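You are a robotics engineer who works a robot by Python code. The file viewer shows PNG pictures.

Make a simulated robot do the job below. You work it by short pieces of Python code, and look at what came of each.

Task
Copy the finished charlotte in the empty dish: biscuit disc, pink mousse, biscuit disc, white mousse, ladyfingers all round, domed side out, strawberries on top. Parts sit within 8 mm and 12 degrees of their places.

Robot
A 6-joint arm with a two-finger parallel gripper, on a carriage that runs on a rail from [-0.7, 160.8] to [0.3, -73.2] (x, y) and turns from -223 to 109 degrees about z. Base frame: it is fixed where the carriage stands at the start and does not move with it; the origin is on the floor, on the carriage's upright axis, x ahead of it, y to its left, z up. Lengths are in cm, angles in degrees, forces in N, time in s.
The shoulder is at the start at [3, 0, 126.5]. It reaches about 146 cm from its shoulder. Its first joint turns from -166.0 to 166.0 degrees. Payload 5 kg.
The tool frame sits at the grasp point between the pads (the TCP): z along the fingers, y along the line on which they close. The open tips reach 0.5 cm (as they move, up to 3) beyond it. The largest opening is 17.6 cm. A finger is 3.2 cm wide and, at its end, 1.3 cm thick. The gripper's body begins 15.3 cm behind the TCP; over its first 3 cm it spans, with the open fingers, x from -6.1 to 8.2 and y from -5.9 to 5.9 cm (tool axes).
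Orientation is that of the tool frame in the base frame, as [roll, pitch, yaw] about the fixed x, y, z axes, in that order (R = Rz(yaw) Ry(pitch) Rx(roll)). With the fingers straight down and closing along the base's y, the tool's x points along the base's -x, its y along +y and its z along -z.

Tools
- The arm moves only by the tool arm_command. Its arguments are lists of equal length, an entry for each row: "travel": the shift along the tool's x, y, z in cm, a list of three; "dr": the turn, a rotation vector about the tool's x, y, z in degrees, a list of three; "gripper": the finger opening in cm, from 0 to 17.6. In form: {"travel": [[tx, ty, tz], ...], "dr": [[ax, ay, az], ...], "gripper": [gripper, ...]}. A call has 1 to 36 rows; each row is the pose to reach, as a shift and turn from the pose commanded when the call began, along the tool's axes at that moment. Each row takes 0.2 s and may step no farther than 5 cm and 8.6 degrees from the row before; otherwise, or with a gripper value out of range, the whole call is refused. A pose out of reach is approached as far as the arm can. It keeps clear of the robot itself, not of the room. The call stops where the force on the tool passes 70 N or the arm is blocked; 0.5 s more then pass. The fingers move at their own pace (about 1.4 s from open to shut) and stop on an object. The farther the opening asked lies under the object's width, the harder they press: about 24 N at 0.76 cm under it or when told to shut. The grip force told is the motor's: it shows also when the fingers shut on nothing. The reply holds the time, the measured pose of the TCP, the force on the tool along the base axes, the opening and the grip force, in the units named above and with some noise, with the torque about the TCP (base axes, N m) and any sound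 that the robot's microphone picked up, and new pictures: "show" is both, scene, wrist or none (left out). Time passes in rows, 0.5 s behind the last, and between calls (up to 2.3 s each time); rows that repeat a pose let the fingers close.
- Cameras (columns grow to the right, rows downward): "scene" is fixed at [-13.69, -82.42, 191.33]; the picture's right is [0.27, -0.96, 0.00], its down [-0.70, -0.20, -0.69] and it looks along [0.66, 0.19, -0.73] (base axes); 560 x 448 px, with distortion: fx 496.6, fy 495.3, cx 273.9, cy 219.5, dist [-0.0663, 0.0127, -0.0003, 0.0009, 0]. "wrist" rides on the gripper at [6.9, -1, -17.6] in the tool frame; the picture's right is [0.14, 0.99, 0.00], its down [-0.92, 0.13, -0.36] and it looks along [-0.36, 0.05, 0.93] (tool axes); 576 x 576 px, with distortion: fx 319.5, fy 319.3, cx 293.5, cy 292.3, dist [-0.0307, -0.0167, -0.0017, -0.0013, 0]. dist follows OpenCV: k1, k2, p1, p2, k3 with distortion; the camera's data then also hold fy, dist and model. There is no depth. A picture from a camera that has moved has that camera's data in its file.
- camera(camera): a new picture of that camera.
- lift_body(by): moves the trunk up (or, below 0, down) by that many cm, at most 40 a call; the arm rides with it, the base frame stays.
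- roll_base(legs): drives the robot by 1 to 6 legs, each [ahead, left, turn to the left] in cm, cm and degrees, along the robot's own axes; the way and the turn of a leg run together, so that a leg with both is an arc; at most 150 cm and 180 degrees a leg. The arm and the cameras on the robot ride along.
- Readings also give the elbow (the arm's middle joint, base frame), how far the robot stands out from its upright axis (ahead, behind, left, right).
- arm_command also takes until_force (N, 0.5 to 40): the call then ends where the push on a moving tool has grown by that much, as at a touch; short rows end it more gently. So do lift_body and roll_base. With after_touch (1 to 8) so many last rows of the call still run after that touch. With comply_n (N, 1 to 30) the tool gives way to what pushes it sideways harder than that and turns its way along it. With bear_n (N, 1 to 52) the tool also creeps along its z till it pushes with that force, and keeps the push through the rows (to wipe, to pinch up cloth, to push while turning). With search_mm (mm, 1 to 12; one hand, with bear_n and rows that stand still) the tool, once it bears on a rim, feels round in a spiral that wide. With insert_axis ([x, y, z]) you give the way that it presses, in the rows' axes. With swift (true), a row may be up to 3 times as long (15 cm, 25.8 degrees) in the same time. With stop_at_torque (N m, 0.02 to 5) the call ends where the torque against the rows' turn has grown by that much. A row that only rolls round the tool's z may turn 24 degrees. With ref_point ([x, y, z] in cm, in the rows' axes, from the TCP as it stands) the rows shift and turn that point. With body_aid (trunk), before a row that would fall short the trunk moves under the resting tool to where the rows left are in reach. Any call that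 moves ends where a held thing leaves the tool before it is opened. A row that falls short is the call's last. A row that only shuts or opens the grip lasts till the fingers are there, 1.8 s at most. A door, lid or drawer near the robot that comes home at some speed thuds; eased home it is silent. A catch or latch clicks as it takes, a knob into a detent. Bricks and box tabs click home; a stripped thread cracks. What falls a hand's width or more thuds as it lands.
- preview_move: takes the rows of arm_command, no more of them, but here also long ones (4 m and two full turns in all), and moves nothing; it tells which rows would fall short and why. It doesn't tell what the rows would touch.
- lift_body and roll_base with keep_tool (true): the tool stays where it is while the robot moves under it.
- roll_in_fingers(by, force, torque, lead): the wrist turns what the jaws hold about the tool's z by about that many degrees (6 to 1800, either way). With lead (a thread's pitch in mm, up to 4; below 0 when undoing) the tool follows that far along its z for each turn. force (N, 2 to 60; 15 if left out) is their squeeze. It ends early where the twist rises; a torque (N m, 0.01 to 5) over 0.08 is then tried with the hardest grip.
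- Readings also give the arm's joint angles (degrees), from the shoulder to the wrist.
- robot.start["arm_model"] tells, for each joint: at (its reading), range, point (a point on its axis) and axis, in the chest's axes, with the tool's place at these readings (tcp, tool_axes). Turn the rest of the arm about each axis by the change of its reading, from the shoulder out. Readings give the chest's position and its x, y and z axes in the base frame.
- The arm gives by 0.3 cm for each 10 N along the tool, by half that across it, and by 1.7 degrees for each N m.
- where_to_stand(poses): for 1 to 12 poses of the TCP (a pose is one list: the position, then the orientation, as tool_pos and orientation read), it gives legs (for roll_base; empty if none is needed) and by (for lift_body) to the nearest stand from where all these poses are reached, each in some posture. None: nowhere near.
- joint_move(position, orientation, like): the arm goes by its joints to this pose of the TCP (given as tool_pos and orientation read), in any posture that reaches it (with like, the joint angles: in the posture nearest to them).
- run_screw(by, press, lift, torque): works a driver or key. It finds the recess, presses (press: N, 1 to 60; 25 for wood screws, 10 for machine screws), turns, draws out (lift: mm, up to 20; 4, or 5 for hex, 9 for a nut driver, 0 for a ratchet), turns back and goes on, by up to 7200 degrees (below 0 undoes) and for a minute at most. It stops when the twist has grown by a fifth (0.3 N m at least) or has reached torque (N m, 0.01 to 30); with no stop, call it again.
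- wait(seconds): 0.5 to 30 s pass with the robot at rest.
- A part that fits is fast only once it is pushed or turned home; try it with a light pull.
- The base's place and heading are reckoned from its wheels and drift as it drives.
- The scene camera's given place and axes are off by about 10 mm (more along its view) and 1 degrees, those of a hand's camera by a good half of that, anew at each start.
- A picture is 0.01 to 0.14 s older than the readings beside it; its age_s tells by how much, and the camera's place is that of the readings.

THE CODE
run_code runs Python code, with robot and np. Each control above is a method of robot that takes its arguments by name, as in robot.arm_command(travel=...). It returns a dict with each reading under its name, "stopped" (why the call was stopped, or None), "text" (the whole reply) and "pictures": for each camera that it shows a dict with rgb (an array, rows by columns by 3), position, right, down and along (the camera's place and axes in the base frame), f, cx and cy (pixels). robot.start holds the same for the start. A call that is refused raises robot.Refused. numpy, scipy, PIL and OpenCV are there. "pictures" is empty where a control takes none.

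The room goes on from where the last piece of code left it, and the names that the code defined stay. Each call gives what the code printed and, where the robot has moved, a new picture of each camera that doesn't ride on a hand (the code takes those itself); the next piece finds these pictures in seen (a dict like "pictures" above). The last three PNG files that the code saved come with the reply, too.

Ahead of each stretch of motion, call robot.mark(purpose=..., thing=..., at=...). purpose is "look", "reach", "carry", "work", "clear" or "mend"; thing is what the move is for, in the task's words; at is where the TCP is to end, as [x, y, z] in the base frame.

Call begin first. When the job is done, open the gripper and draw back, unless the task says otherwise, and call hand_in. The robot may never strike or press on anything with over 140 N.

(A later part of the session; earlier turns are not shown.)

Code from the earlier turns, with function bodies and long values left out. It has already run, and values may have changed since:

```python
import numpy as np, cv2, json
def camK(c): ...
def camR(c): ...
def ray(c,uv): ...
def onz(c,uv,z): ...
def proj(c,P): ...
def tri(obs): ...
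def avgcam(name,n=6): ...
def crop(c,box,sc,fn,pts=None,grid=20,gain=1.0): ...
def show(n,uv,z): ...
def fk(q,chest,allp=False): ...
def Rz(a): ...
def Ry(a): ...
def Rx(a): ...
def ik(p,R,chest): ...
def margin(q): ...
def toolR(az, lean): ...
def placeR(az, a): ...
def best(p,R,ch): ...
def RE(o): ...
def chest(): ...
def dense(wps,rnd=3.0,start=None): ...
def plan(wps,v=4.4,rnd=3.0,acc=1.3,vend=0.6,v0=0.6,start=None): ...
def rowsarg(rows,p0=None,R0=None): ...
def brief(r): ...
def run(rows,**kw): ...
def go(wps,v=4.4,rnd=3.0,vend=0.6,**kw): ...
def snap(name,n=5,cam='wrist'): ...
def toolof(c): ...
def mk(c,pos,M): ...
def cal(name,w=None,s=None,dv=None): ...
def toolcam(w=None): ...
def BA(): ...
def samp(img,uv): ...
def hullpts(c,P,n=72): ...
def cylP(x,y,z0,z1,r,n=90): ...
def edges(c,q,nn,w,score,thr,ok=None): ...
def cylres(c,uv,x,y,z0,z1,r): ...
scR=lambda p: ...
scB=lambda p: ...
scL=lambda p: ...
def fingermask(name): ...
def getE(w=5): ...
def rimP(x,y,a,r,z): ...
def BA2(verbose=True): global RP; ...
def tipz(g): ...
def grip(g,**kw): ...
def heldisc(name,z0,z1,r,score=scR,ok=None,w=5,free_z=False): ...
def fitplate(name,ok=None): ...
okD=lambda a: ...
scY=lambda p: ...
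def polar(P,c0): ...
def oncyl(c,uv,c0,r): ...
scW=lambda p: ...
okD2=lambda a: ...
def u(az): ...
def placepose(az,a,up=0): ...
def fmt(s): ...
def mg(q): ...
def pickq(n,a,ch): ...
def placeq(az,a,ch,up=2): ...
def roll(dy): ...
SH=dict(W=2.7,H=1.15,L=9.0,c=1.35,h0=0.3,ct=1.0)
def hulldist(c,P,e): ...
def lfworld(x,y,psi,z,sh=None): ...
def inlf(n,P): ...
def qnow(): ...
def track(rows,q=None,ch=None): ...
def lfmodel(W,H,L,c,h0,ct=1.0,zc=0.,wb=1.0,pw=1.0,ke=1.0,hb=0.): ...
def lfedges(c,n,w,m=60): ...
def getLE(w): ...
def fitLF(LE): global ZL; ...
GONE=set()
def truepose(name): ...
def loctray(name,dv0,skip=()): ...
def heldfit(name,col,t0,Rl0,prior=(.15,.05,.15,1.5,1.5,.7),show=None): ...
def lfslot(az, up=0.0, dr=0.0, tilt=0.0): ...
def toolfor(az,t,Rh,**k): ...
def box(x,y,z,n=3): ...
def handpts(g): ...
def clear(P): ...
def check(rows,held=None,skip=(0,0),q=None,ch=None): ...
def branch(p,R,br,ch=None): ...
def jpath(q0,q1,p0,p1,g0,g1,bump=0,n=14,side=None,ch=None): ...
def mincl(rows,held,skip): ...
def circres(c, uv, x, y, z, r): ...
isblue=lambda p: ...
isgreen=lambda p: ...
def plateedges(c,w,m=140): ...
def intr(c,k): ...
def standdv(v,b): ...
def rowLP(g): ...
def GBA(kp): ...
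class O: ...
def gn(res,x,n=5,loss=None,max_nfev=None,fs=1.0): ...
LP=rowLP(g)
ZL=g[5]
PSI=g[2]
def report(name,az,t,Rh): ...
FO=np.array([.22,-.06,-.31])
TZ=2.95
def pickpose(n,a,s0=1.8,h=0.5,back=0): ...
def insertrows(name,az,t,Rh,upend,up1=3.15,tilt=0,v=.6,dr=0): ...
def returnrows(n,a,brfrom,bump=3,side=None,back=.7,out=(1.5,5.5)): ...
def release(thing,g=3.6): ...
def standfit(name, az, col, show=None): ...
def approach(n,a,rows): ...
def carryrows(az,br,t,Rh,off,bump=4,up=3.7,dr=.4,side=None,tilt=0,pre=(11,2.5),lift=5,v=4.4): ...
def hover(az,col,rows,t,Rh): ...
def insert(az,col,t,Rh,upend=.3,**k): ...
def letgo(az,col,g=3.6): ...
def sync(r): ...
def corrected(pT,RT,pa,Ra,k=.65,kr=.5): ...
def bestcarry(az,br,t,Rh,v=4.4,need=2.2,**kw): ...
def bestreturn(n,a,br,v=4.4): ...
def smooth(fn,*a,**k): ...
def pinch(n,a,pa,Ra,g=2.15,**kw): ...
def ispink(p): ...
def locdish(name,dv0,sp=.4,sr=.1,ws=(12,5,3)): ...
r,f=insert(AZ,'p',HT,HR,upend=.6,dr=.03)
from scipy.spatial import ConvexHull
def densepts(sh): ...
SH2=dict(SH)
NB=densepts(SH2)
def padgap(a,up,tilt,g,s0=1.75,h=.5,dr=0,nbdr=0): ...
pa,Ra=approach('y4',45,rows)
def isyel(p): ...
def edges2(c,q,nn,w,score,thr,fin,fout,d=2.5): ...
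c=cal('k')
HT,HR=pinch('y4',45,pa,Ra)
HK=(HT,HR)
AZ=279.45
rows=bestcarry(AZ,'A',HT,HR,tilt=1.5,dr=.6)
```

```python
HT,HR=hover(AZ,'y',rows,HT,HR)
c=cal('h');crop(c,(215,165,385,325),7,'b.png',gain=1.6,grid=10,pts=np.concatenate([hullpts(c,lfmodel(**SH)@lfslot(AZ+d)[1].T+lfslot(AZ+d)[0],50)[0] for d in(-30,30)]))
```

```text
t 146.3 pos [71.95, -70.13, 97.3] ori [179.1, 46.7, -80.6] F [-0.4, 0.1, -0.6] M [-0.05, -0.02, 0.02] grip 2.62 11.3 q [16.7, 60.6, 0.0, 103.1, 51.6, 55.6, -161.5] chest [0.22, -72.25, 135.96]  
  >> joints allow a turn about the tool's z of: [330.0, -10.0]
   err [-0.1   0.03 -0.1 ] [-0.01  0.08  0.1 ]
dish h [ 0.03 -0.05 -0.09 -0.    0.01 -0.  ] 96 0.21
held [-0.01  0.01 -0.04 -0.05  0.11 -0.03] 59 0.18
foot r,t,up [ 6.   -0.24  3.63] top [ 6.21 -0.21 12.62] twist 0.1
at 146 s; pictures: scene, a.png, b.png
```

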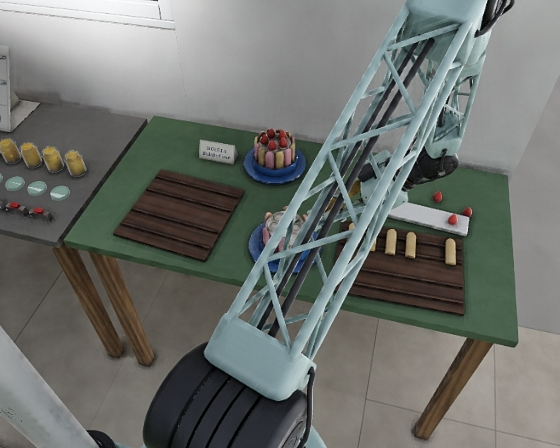

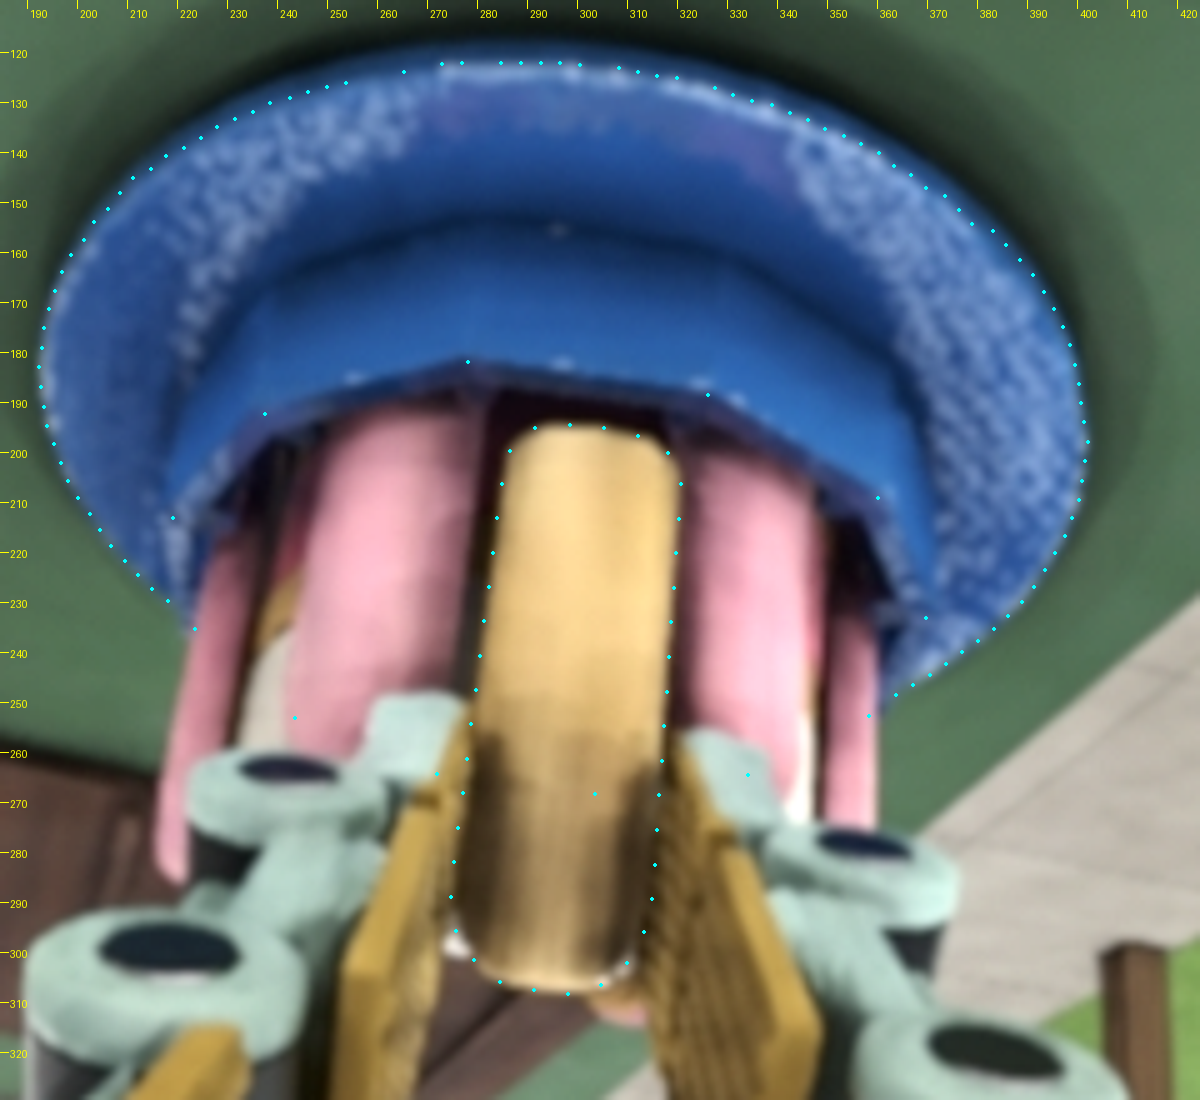

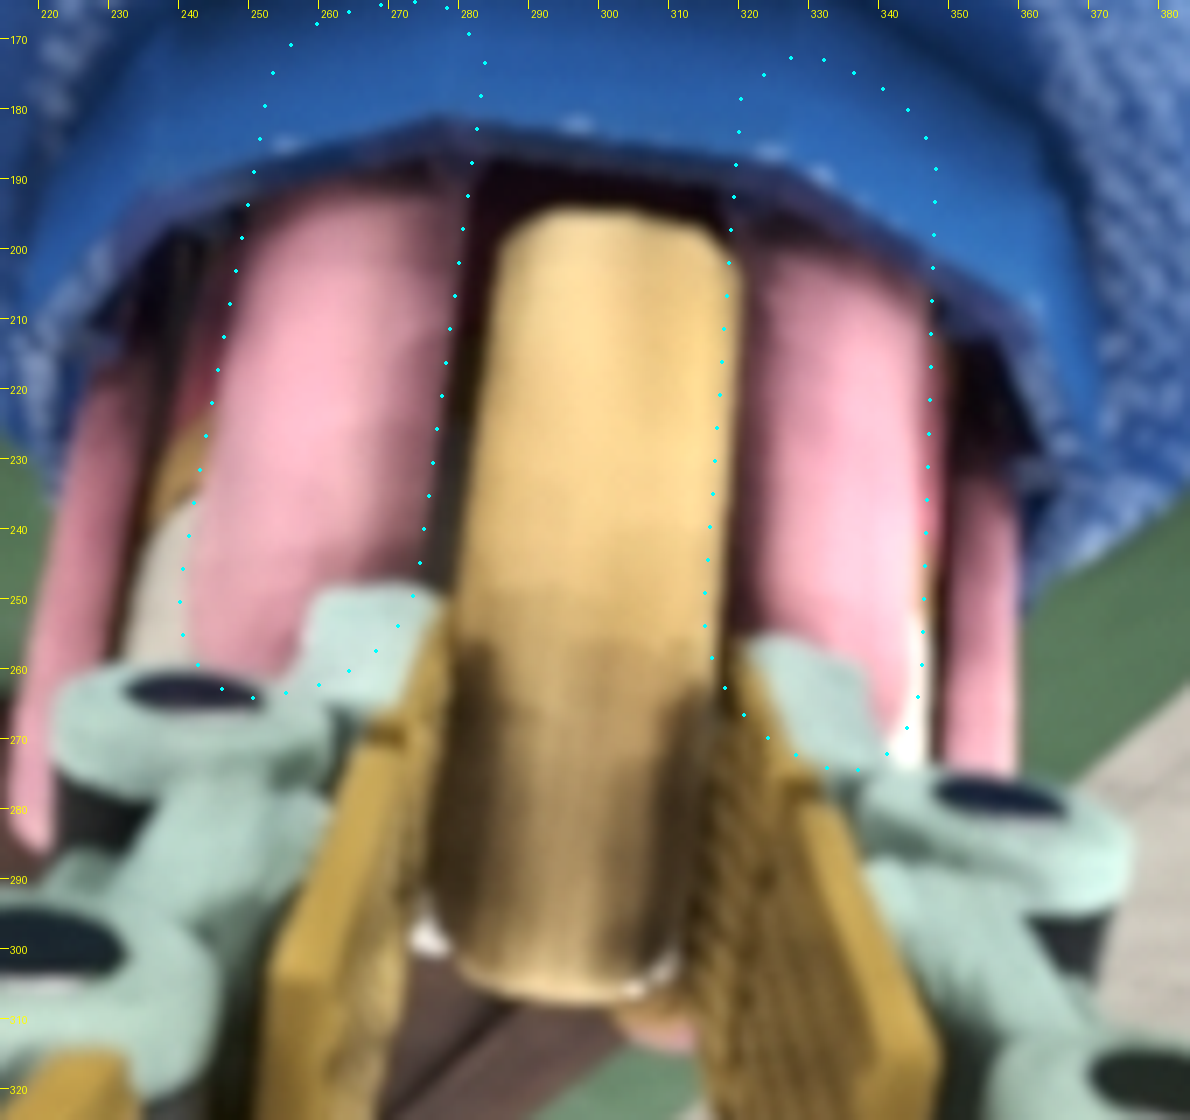

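```python
OFF=np.array([-.14,.05,-.04])
r,f=insert(AZ,'y',HT,HR,upend=1.72,tilt=1.5,dr=.02,v=.5)
```

```text
t 147.8 pos [71.98, -69.62, 95.47] ori [179.1, 46.8, -80.6] F [0.5, -0.2, -0.7] M [0.01, 0.01, 0.02] grip 2.62 10.9 q [16.3, 62.1, 0.0, 102.5, 52.5, 55.0, -162.4] chest [0.21, -72.26, 135.96]  
  >> joints allow a turn about the tool's z of: [330.0, -10.0]
   err [-0.17 -0.01 -0.01] [-0.06  0.19  0.13]
dish h2 [-0.17 -0.05 -0.02 -0.01  0.09  0.  ] 74 0.23
foot r,t,up [ 5.48 -0.07  1.74] top [ 5.71 -0.04 10.74] twist 0.0
at 148 s; pictures: scene, a.png
```

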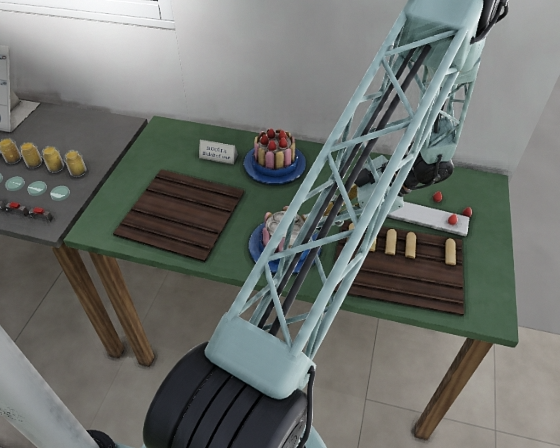

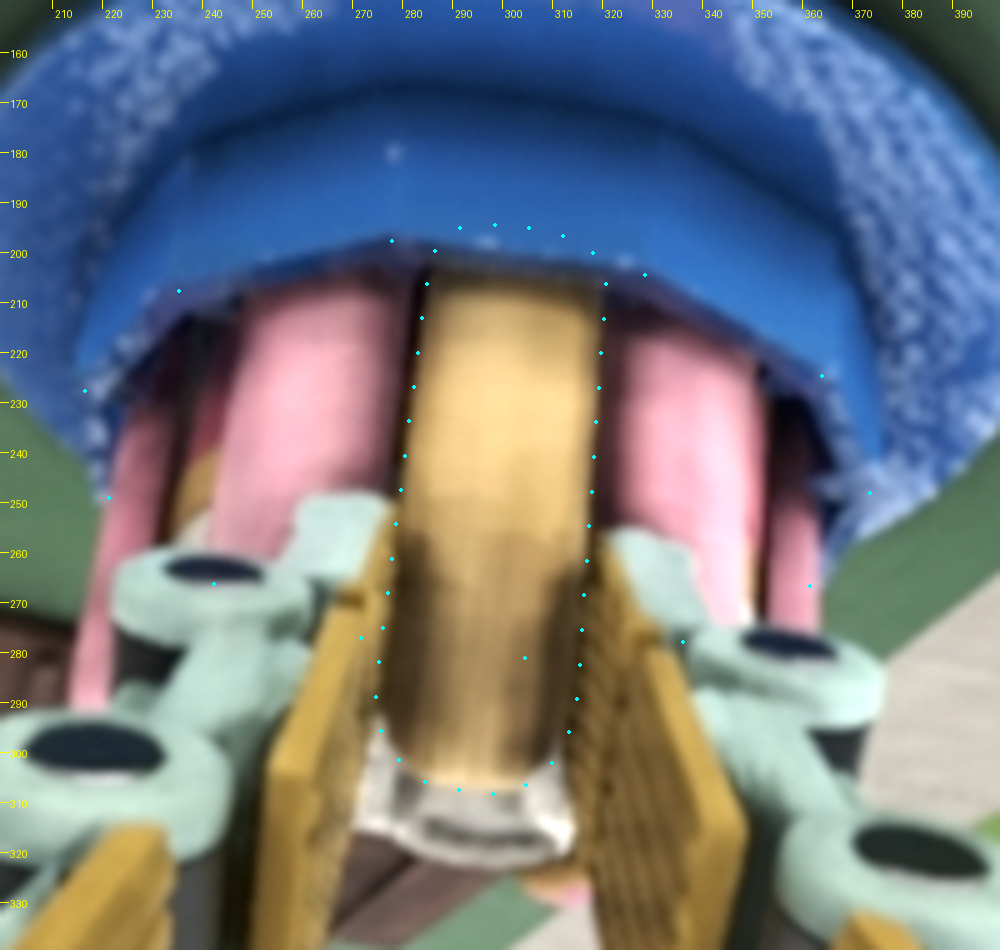

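```python
letgo(AZ,'y',g=3.3)
```

```text
t 148.3 pos [71.99, -69.61, 95.45] ori [179.0, 46.7, -80.6] F [0.0, -0.4, 0.0] M [0.0, -0.02, 0.01] grip 3.37 0.0 q [16.3, 62.1, 0.0, 102.5, 52.5, 55.0, -162.3] chest [0.22, -72.26, 135.96]  
  >> mean force: [0.26, 0.04, -0.48]
  >> joints allow a turn about the tool's z of: [330.0, -10.0]
   err [-0.16 -0.   -0.03] [-0.17  0.24  0.2 ]
dish h3 [-0.16 -0.03 -0.02 -0.03  0.09 -0.  ] 80 0.27
at 149 s; pictures: scene, b.png
```

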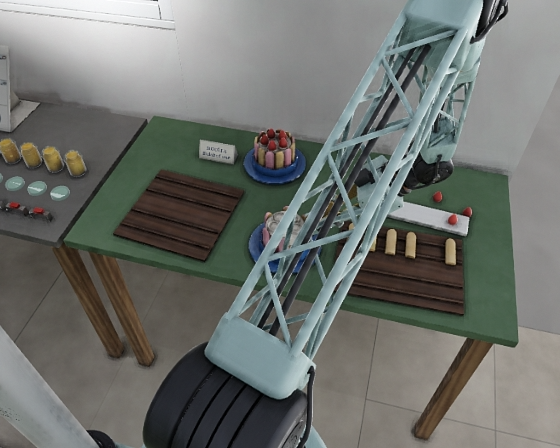

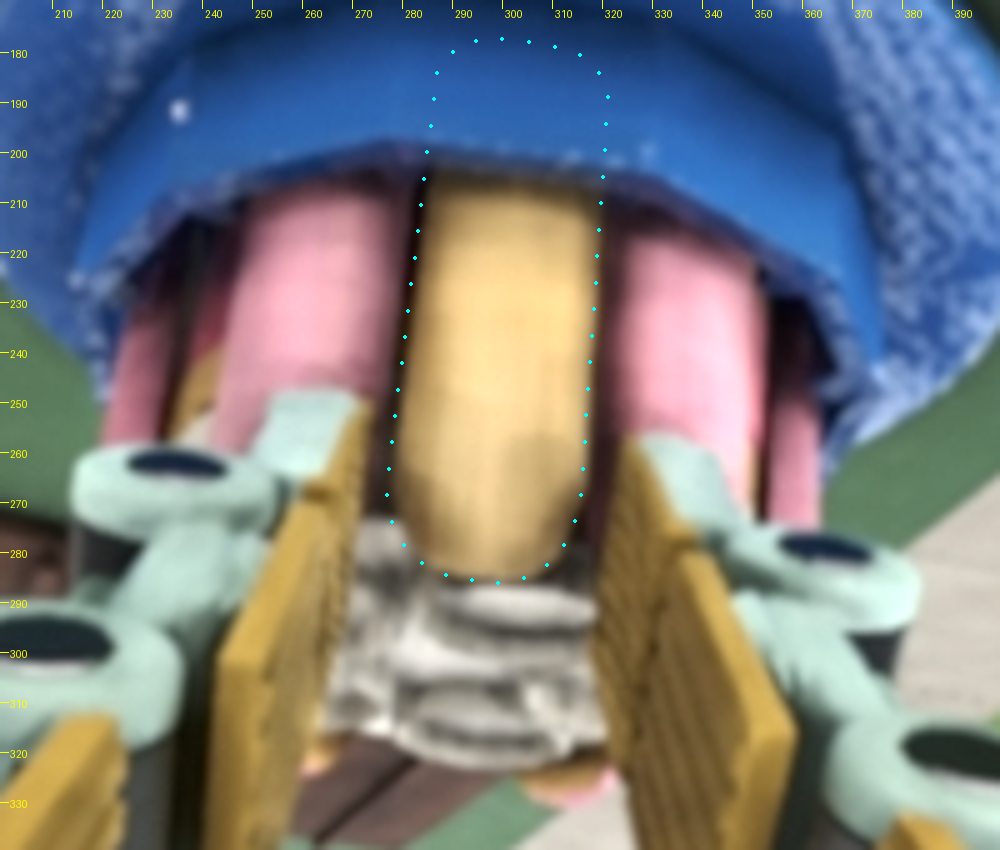

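```python
def cycle(n,a,brfrom,az,br):
    global HT,HR,HK,AZ
    rows=bestreturn(n,a,brfrom) if brfrom=='A' else smooth(bestreturn,n,a,brfrom)
    pa,Ra=approach(n,a,rows)
    HT,HR=pinch(n,a,pa,Ra);print(HT);HK=(HT,HR);AZ=az
    rows=bestcarry(AZ,br,HT,HR,tilt=1.5,dr=.6) if br=='A' else smooth(bestcarry,AZ,br,HT,HR,tilt=1.5,dr=.6)
    HT,HR=hover(AZ,'y',rows,HT,HR)
    c=cal('h');crop(c,(215,165,385,325),6,'b.png',gain=1.7,grid=10,pts=np.concatenate([hullpts(c,lfmodel(**SH)@lfslot(AZ+d)[1].T+lfslot(AZ+d)[0],50)[0] for d in(-30,30)]))
ch=chest()
for a in(40,41,42):
    p,R=pickpose('y5',a);t=R.T@(np.r_[LP['y5'][:2],ZL]-p);Rh=R.T@Rz(PSI)
    p2,R2=pickpose('y5',a,back=.7);print(a,fmt(ik(p,R,ch)),'/',fmt(ik(p2-2.5*R2[:,2]+[0,0,4],R2,ch)),'/',fmt(ik(*toolfor(339.45,t,Rh,up=1.7,tilt=1.5),ch)),'/',fmt(ik(*toolfor(339.45,t,Rh,up=11.5,dr=2.5,tilt=1.5),ch)))
cycle('y5',41,'A',339.45,'A')
```

```text
40 [18, 86, 38, -13, 94, -17]m20 | [18, 86, 38, 167, -94, 163]m-3 / [17, 84, 35, -13, 100, -18]m15 | [17, 84, 35, 167, -100, 162]m-3 / [1, 76, 61, 15, 92, -167]m5 | [1, 76, 61, -165, -92, 13]m0 / [1, 71, 59, 15, 99, -165]m6 | [1, 71, 59, -165, -99, 15]m0
41 [18, 87, 36, -13, 96, -17]m18 | [18, 87, 36, 167, -96, 163]m-2 / [17, 85, 32, -13, 102, -18]m13 | [17, 85, 32, 167, -102, 162]m-2 / [1, 75, 62, 15, 91, -167]m5 | [1, 75, 62, -165, -91, 13]m0 / [1, 70, 60, 15, 98, -165]m6 | [1, 70, 60, -165, -98, 15]m-1
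42 [18, 88, 33, -13, 98, -17]m16 | [18, 88, 33, 167, -98, 163]m-2 / [17, 87, 29, -14, 104, -18]m10 | [17, 87, 29, 166, -104, 162]m-2 / [1, 75, 64, 15, 90, -167]m5 | [1, 75, 64, -165, -90, 13]m-1 / [1, 70, 61, 15, 97, -165]m6 | [1, 70, 61, -165, -97, 15]m-1
bump 1 clear 2.6
rows 23 margin 10.1 dqmax [ 1.  2.  5.  5.  3. 10.] end [ 18.  88.  34. -13.  98. -17.] {'tray': (4.8, 18), 'straw': (2.6, 18), 'wall': (3.0, 18)}
every row is in reach
t 153.9 pos [83.96, -105.84, 88.36] ori [179.9, -41.4, -177.4] F [1.2, 0.0, -0.1] M [0.01, 0.03, -0.04] grip 3.85 0.0 q [17.8, 87.8, 0.0, 33.4, -13.2, 98.1, -17.4] chest [0.24, -72.26, 135.96]  
  >> joints allow a turn about the tool's z of: [190.0, -150.0]
   err [-0.05  0.01 -0.15] [ 0.06  0.4  -0.02]
loc [-0.04  0.   -0.08 -0.   -0.   -0.02] n 100 res 0.12
off [ 0.01  0.08 -0.17] [ 0.07  0.31 -0.07]
t 155.1 pos [83.54, -106.03, 87.98] ori [179.9, -41.1, -177.5] F [-0.1, 0.3, 0.3] M [-0.03, 0.02, 0.0] grip 2.58 11.6 q [18.0, 87.3, 0.0, 35.0, -13.2, 96.8, -17.2] chest [0.22, -72.26, 135.96]  
  >> joints allow a turn about the tool's z of: [190.0, -150.0]
   err [ 0.01 -0.09 -0.15] [ 0.11  0.26 -0.15]
loc [-0.1   0.1   0.02  0.    0.   -0.01] n 77 res 0.12
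off [ 0.02 -0.02  0.02] [ 0.08  0.09 -0.08]
held [-0.05  0.    0.01 -0.39  0.05  0.22] 61 0.09
[-1.8439716  -0.03489989  1.54382615]
bump 4 (11.5, 2.5) clear 3.4
rows 28 margin 5.6 dqmax [1. 2. 2. 1. 2. 7.] end [   1.   74.   61.   15.   93. -166.] {'cake': (3.4, 23), 'tray': (5.1, 3), 'straw': (3.4, 3), 'wall': (3.0, 8)}
every row is in reach
t 161.2 pos [78.76, -64.76, 97.31] ori [179.6, 50.8, -20.4] F [-0.2, 0.4, -0.2] M [-0.01, 0.0, 0.0] grip 2.58 11.8 q [0.9, 74.4, 0.0, 61.7, 14.8, 92.9, -166.6] chest [0.23, -72.26, 135.96]  
  >> joints allow a turn about the tool's z of: [330.0, 0.0]
   err [-0.05  0.04 -0.01] [ 0.15  0.31 -0.02]
dish h [ 0.04 -0.03  0.03 -0.07  0.03  0.  ] 67 0.25
held [ 0.    0.01 -0.01  0.01  0.1  -0.1 ] 55 0.1
foot r,t,up [ 5.9  -0.15  3.72] top [ 6.14 -0.14 12.71] twist -0.1
at 161 s; pictures: scene, k.png, a.png, b.png
```

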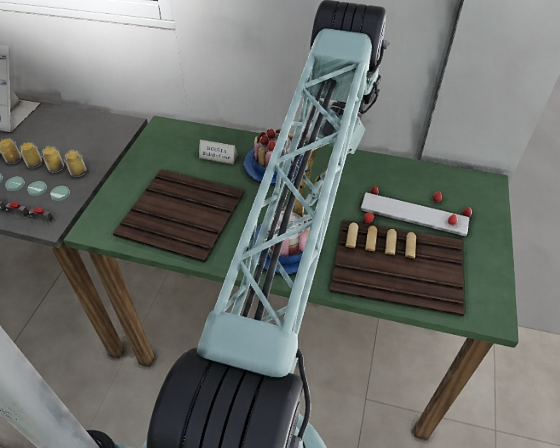

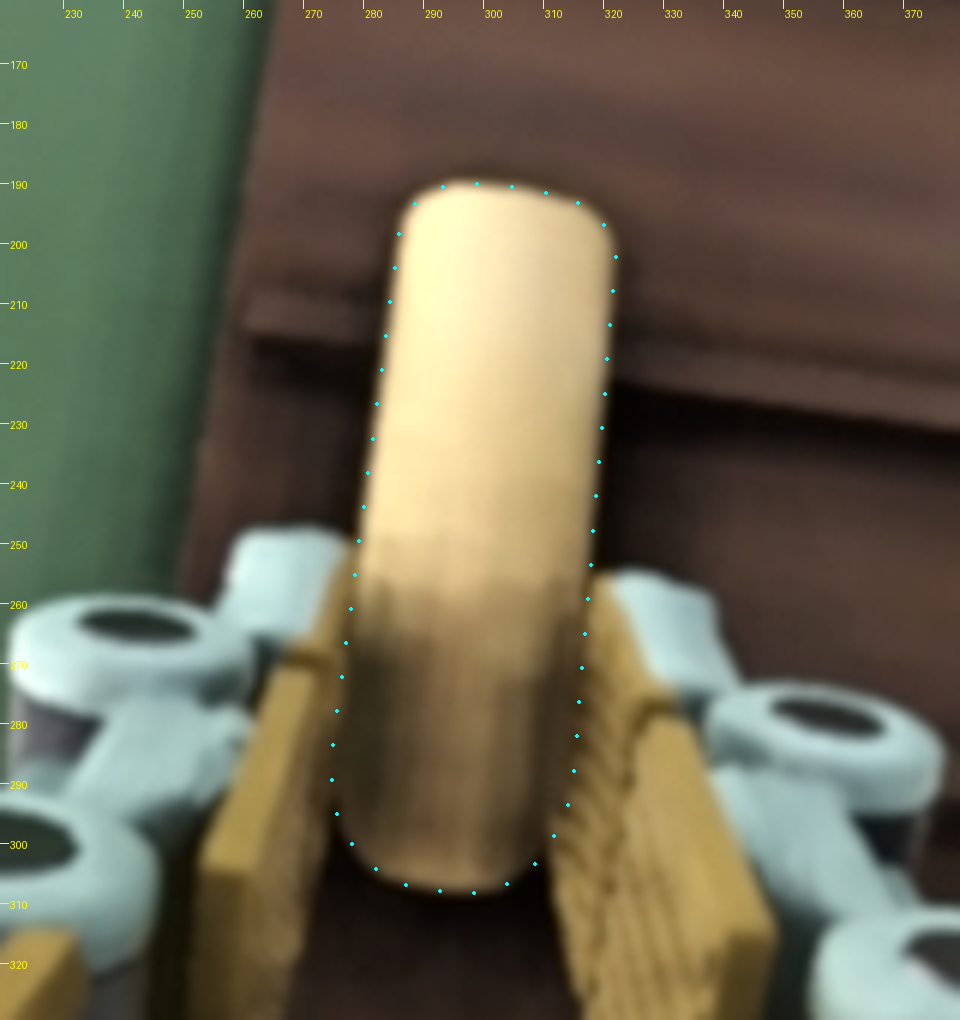

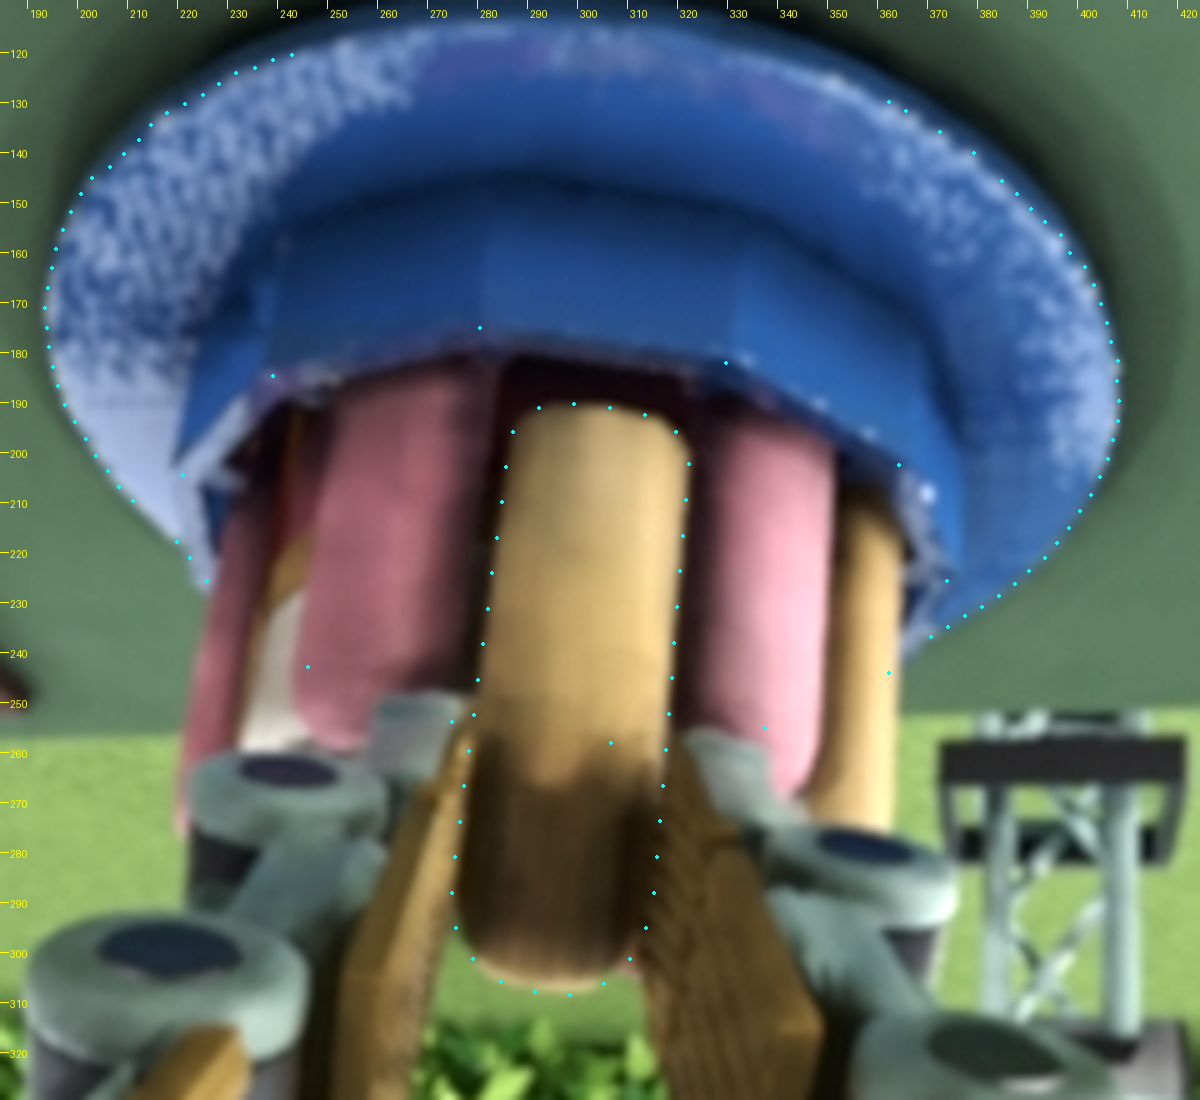

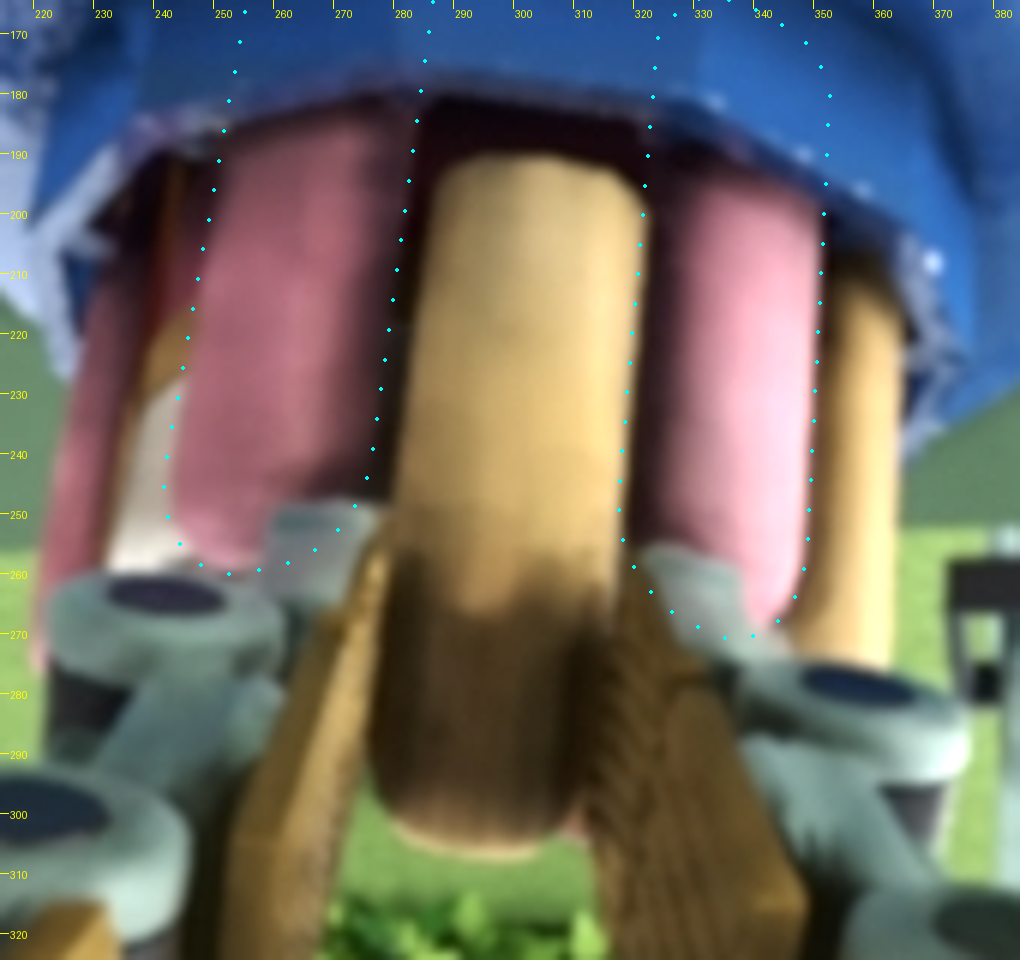

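```python
def finish(up=1.72):
    r,f=insert(AZ,'y',HT,HR,upend=up,tilt=1.5,dr=.02,v=.5)
    if not r['stopped'] and abs(f[0]-5.44)<.18 and abs(f[1])<.15 and f[2]<2.0 and np.linalg.norm(r['ft_force'])<2.2: letgo(AZ,'y',g=3.3);return True
    print('NOT RELEASED')
finish()
```

```text
t 162.5 pos [78.34, -64.53, 95.15] ori [179.6, 50.6, -20.5] F [-0.7, 0.3, -0.8] M [0.03, 0.04, 0.03] grip 2.58 11.4 q [0.8, 75.6, 0.0, 61.6, 14.9, 91.8, -166.7] chest [0.24, -72.26, 135.95]  
  >> joints allow a turn about the tool's z of: [330.0, 0.0]
   err [-0.07 -0.01 -0.18] [-0.01  0.13 -0.14]
dish h2 [-0.07 -0.05 -0.07 -0.03  0.    0.  ] 51 0.33
foot r,t,up [ 5.45 -0.01  1.67] top [ 5.71  0.   10.67] twist -0.1
t 163.1 pos [78.32, -64.53, 95.19] ori [179.7, 50.5, -20.4] F [0.0, -0.8, 0.5] M [-0.02, -0.06, -0.03] grip 3.3 0.0 q [0.8, 75.5, 0.0, 61.7, 14.9, 91.6, -166.7] chest [0.22, -72.26, 135.96]  
  >> mean force: [-0.35, -0.47, -0.16]
  >> joints allow a turn about the tool's z of: [330.0, 0.0]
   err [-0.09 -0.01 -0.14] [ 0.02  0.02 -0.12]
dish h3 [ 0.16 -0.02 -0.04 -0.04  0.01 -0.  ] 52 0.32
at 163 s; pictures: scene, a.png, b.png
```

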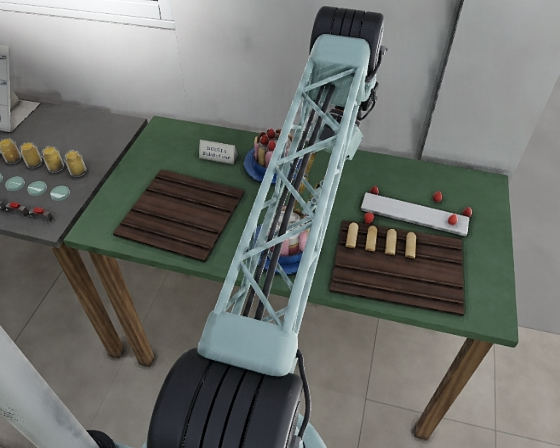

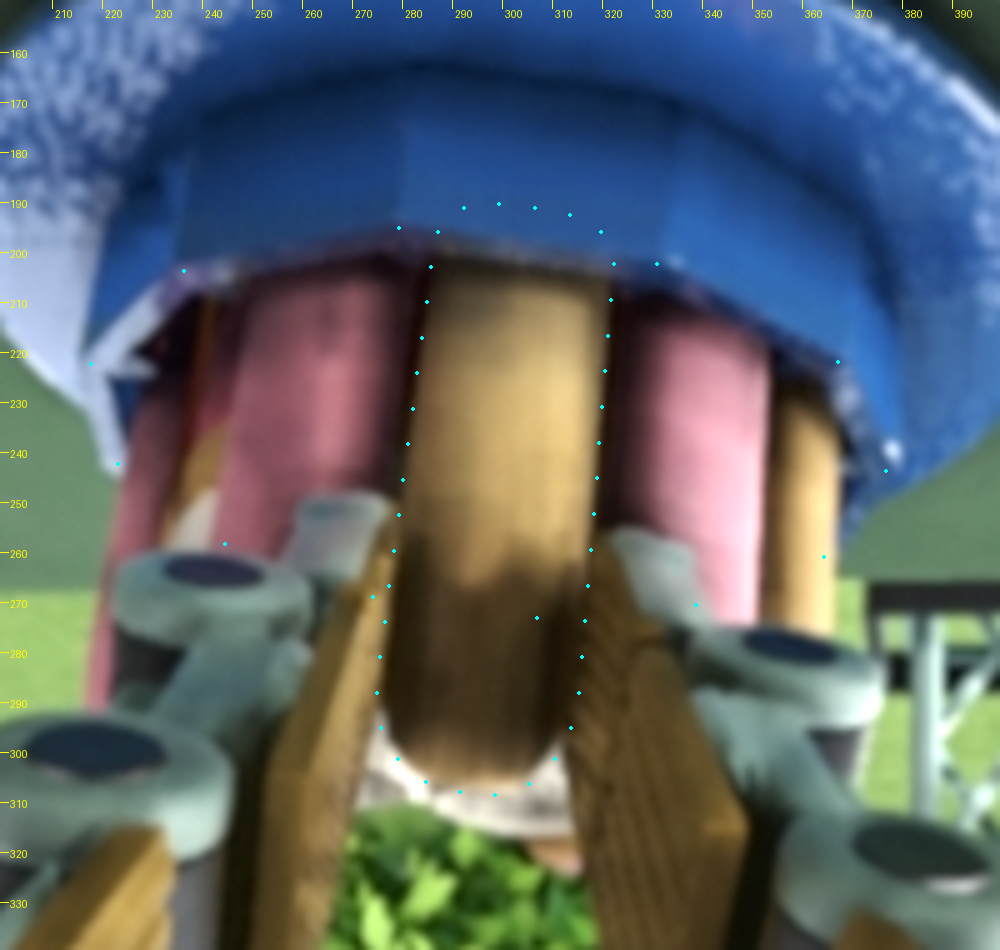

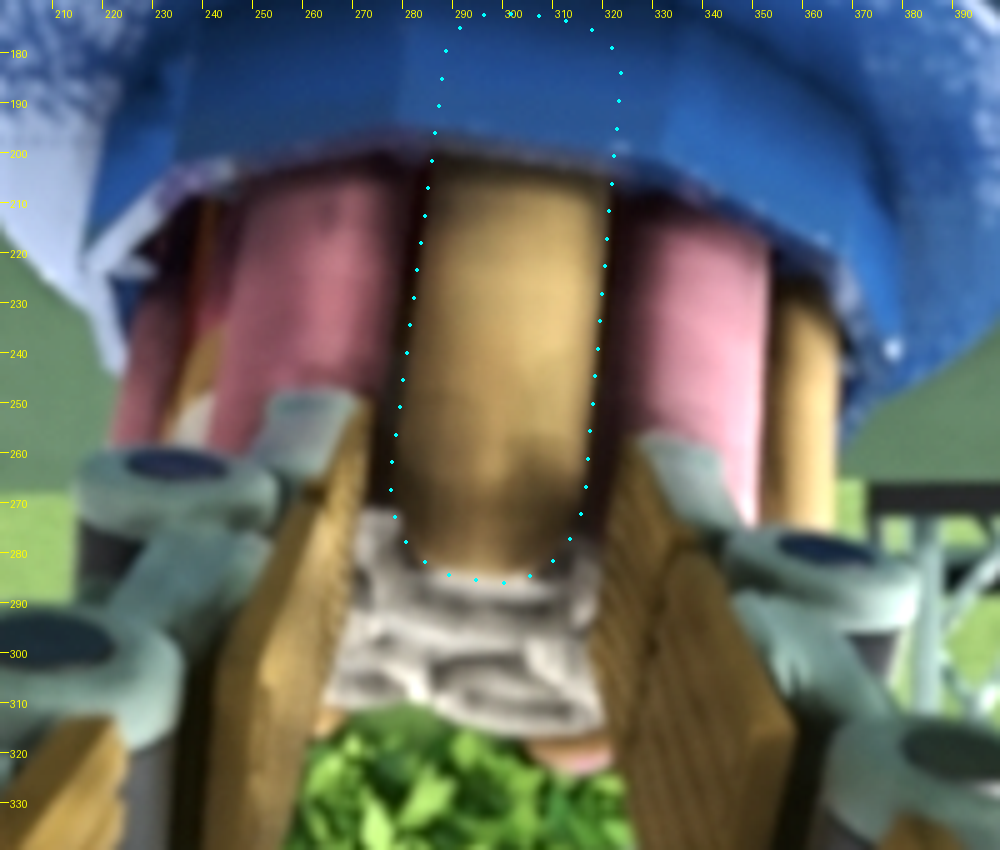

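```python
cycle('y3',45,'A',39.45,'A')
```

```text
bump 1 clear 2.5
rows 27 margin 5.5 dqmax [1. 1. 2. 1. 2. 7.] end [ 12.  87.  38. -10.  99. -12.] {'cake': (4.0, 3), 'tray': (4.8, 22), 'straw': (2.5, 22), 'wall': (0.2, 20)}
every row is in reach
t 169.2 pos [83.5, -94.9, 88.43] ori [179.7, -45.2, -177.1] F [-0.8, 0.0, 0.0] M [-0.02, 0.01, 0.04] grip 3.93 0.1 q [12.0, 86.8, 0.0, 38.3, -10.3, 99.0, -12.1] chest [0.2, -72.25, 135.96]  
  >> joints allow a turn about the tool's z of: [180.0, -160.0]
   err [-0.18  0.17  0.01] [0.2  0.21 0.13]
loc [ 0.08  0.19  0.13  0.03 -0.01 -0.01] n 119 res 0.12
off [ 0.04  0.05 -0.13] [0.2  0.17 0.13]
t 170.6 pos [83.0, -95.18, 87.98] ori [179.8, -45.2, -177.1] F [-0.2, 0.2, 0.3] M [0.01, 0.02, 0.03] grip 2.61 11.4 q [12.1, 86.3, 0.0, 40.0, -10.4, 97.8, -12.0] chest [0.22, -72.26, 135.96]  
  >> joints allow a turn about the tool's z of: [180.0, -160.0]
   err [-0.16 -0.05 -0.05] [0.23 0.29 0.27]
loc [ 0.04  0.1   0.03  0.01 -0.01  0.03] n 111 res 0.12
off [ 0.04 -0.01  0.05] [0.1  0.2  0.23]
held [ 0.05  0.01  0.02 -0.29  0.29  0.03] 60 0.08
[-1.89631511 -0.05088809  1.41992188]
bump 4 (11.5, 2.5) clear 2.3
rows 27 margin 6.2 dqmax [1. 2. 3. 0. 2. 8.] end [-19.  72.  66. -15.  87. 166.] {'cake': (2.3, 21), 'tray': (5.1, 3), 'straw': (4.1, 3), 'wall': (2.4, 6)}
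every row is in reach
t 176.5 pos [77.37, -56.37, 97.21] ori [-178.9, 46.5, 40.8] F [0.2, 0.3, 0.2] M [-0.01, 0.0, 0.0] grip 2.61 11.5 q [-18.4, 71.7, 0.0, 66.4, -14.8, 86.7, 165.3] chest [0.23, -72.25, 135.96]  
  >> joints allow a turn about the tool's z of: [0.0, -330.0]
   err [-0.03 -0.05 -0.14] [0.48 0.28 0.16]
dish h [-0.12  0.03 -0.02  0.01  0.03  0.  ] 70 0.25
held [-0.06  0.03 -0.02 -0.14 -0.57  0.2 ] 50 0.17
foot r,t,up [5.81 0.04 3.55] top [ 6.11 -0.08 12.54] twist -0.0
at 176 s; pictures: scene, k.png, a.png, b.png
```

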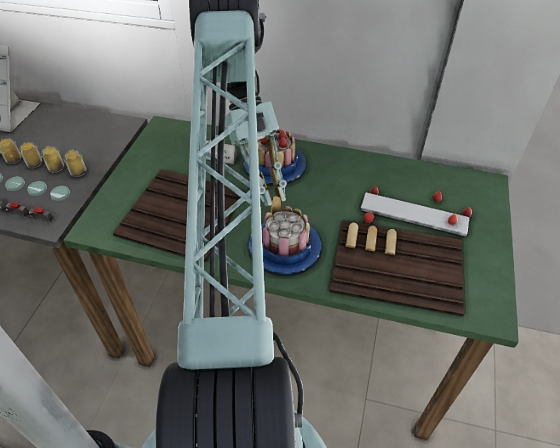

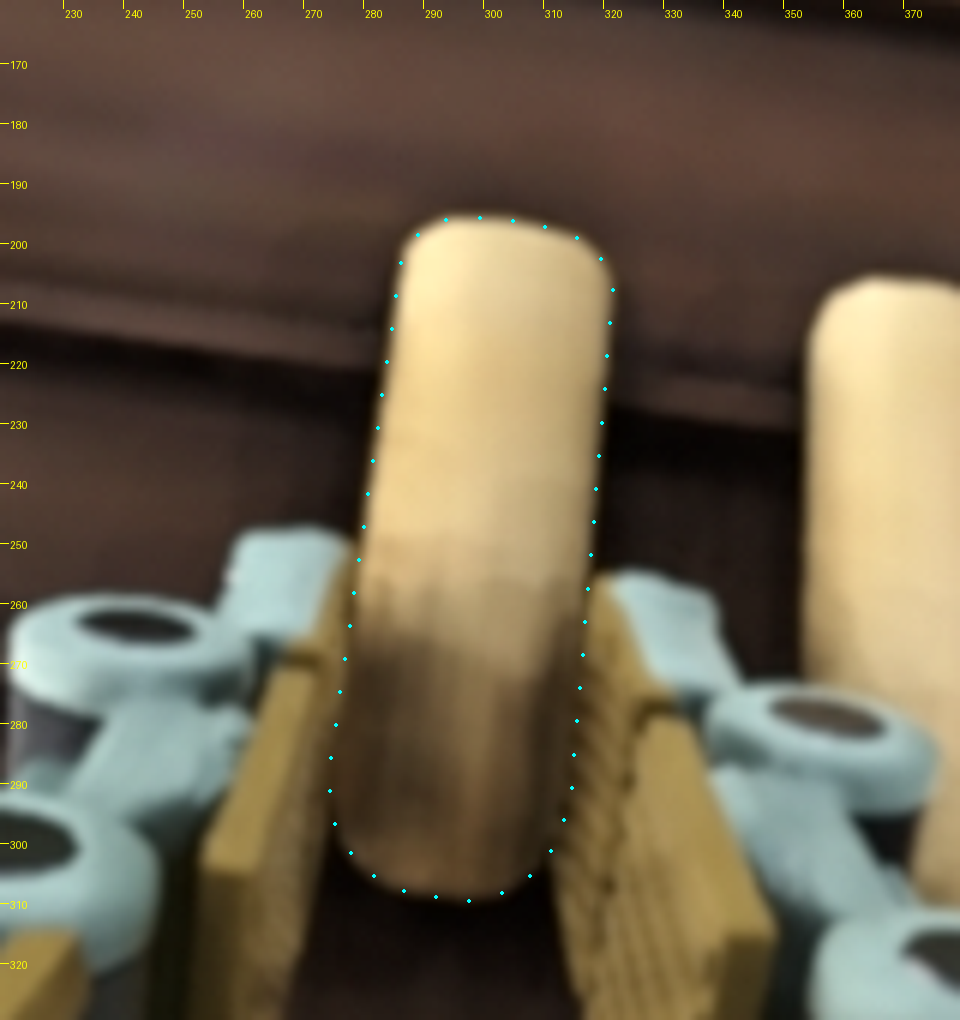

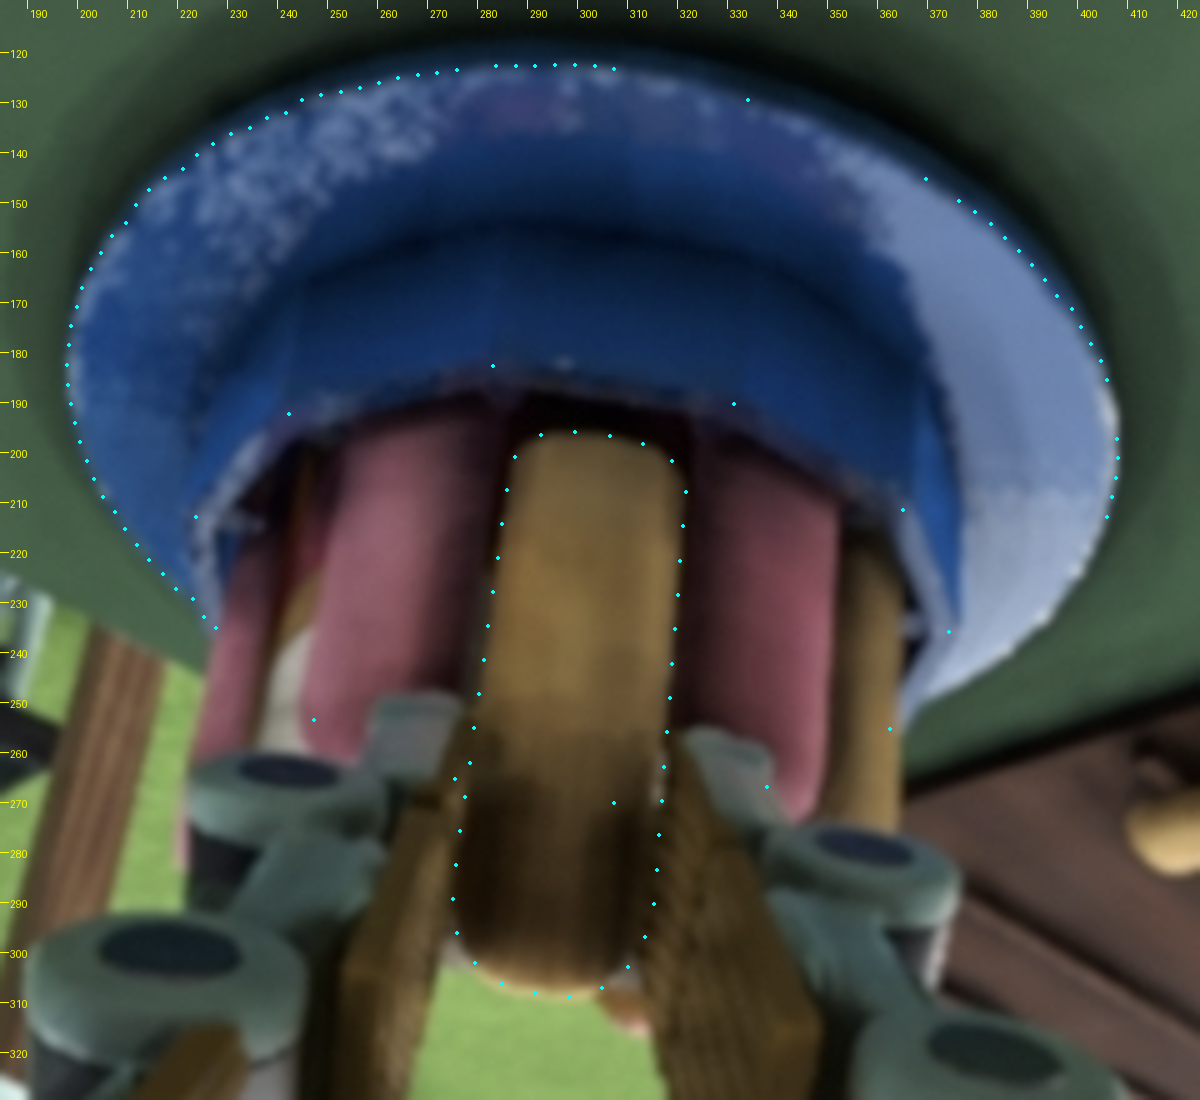

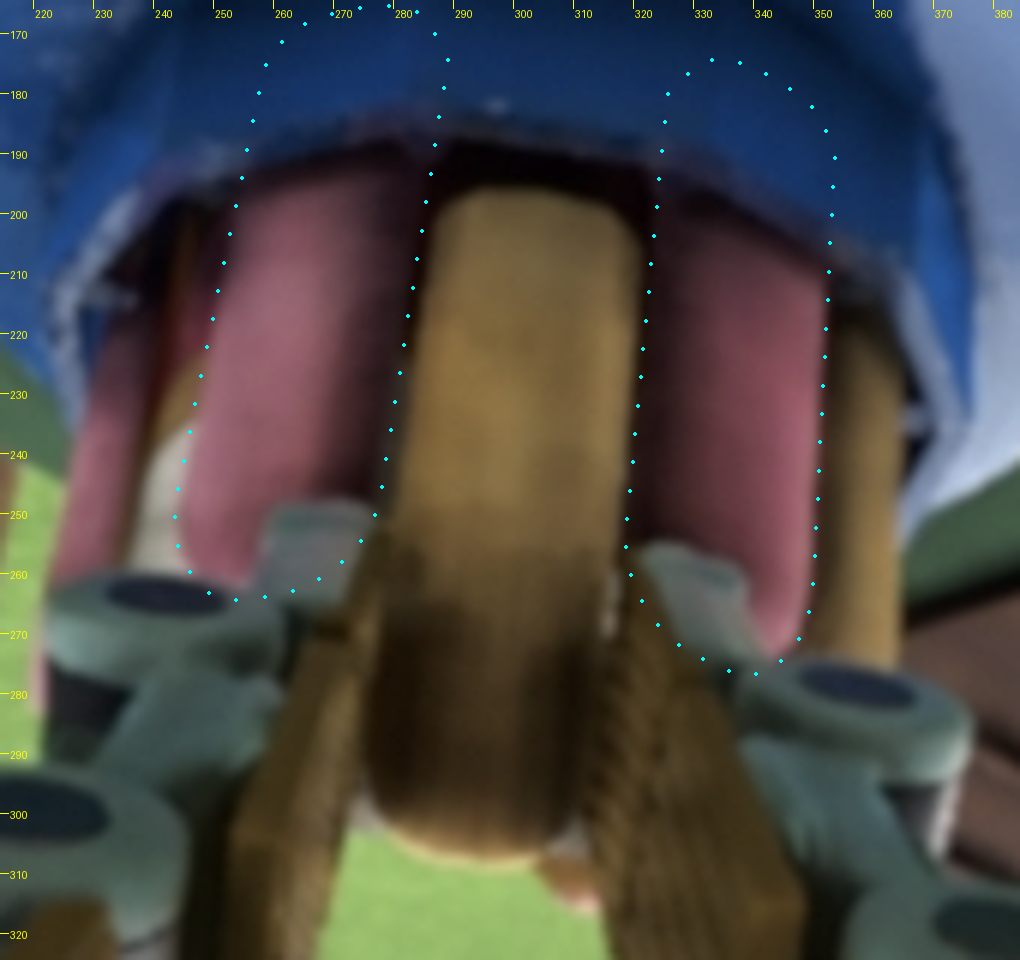

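```python
finish()
```

```text
t 177.9 pos [77.09, -56.59, 95.47] ori [-179.7, 46.3, 39.9] F [0.3, -0.5, 0.0] M [-0.02, 0.09, -0.02] grip 2.61 11.9 q [-18.5, 72.5, 0.0, 66.8, -15.1, 85.1, 166.3] chest [0.25, -72.25, 135.95]  
  >> joints allow a turn about the tool's z of: [0.0, -330.0]
   err [ 0.09 -0.03 -0.06] [ 0.23  0.46 -0.26]
dish h2 [ 0.03  0.05 -0.04  0.01  0.    0.  ] 62 0.21
foot r,t,up [ 5.5  -0.02  1.72] top [ 5.78 -0.05 10.71] twist -0.2
t 178.5 pos [77.0, -56.38, 95.31] ori [-179.8, 46.2, 39.9] F [0.0, -0.4, 0.4] M [-0.01, 0.0, 0.0] grip 3.36 0.0 q [-18.5, 72.4, 0.0, 67.1, -15.1, 84.9, 166.3] chest [0.22, -72.26, 135.96]  
  >> mean force: [0.19, 0.14, -0.08]
  >> joints allow a turn about the tool's z of: [0.0, -330.0]
   err [-0.    0.18 -0.22] [ 0.25  0.34 -0.19]
dish h3 [ 0.02 -0.02 -0.04  0.01  0.    0.  ] 59 0.2
at 179 s; pictures: scene, a.png, b.png
```

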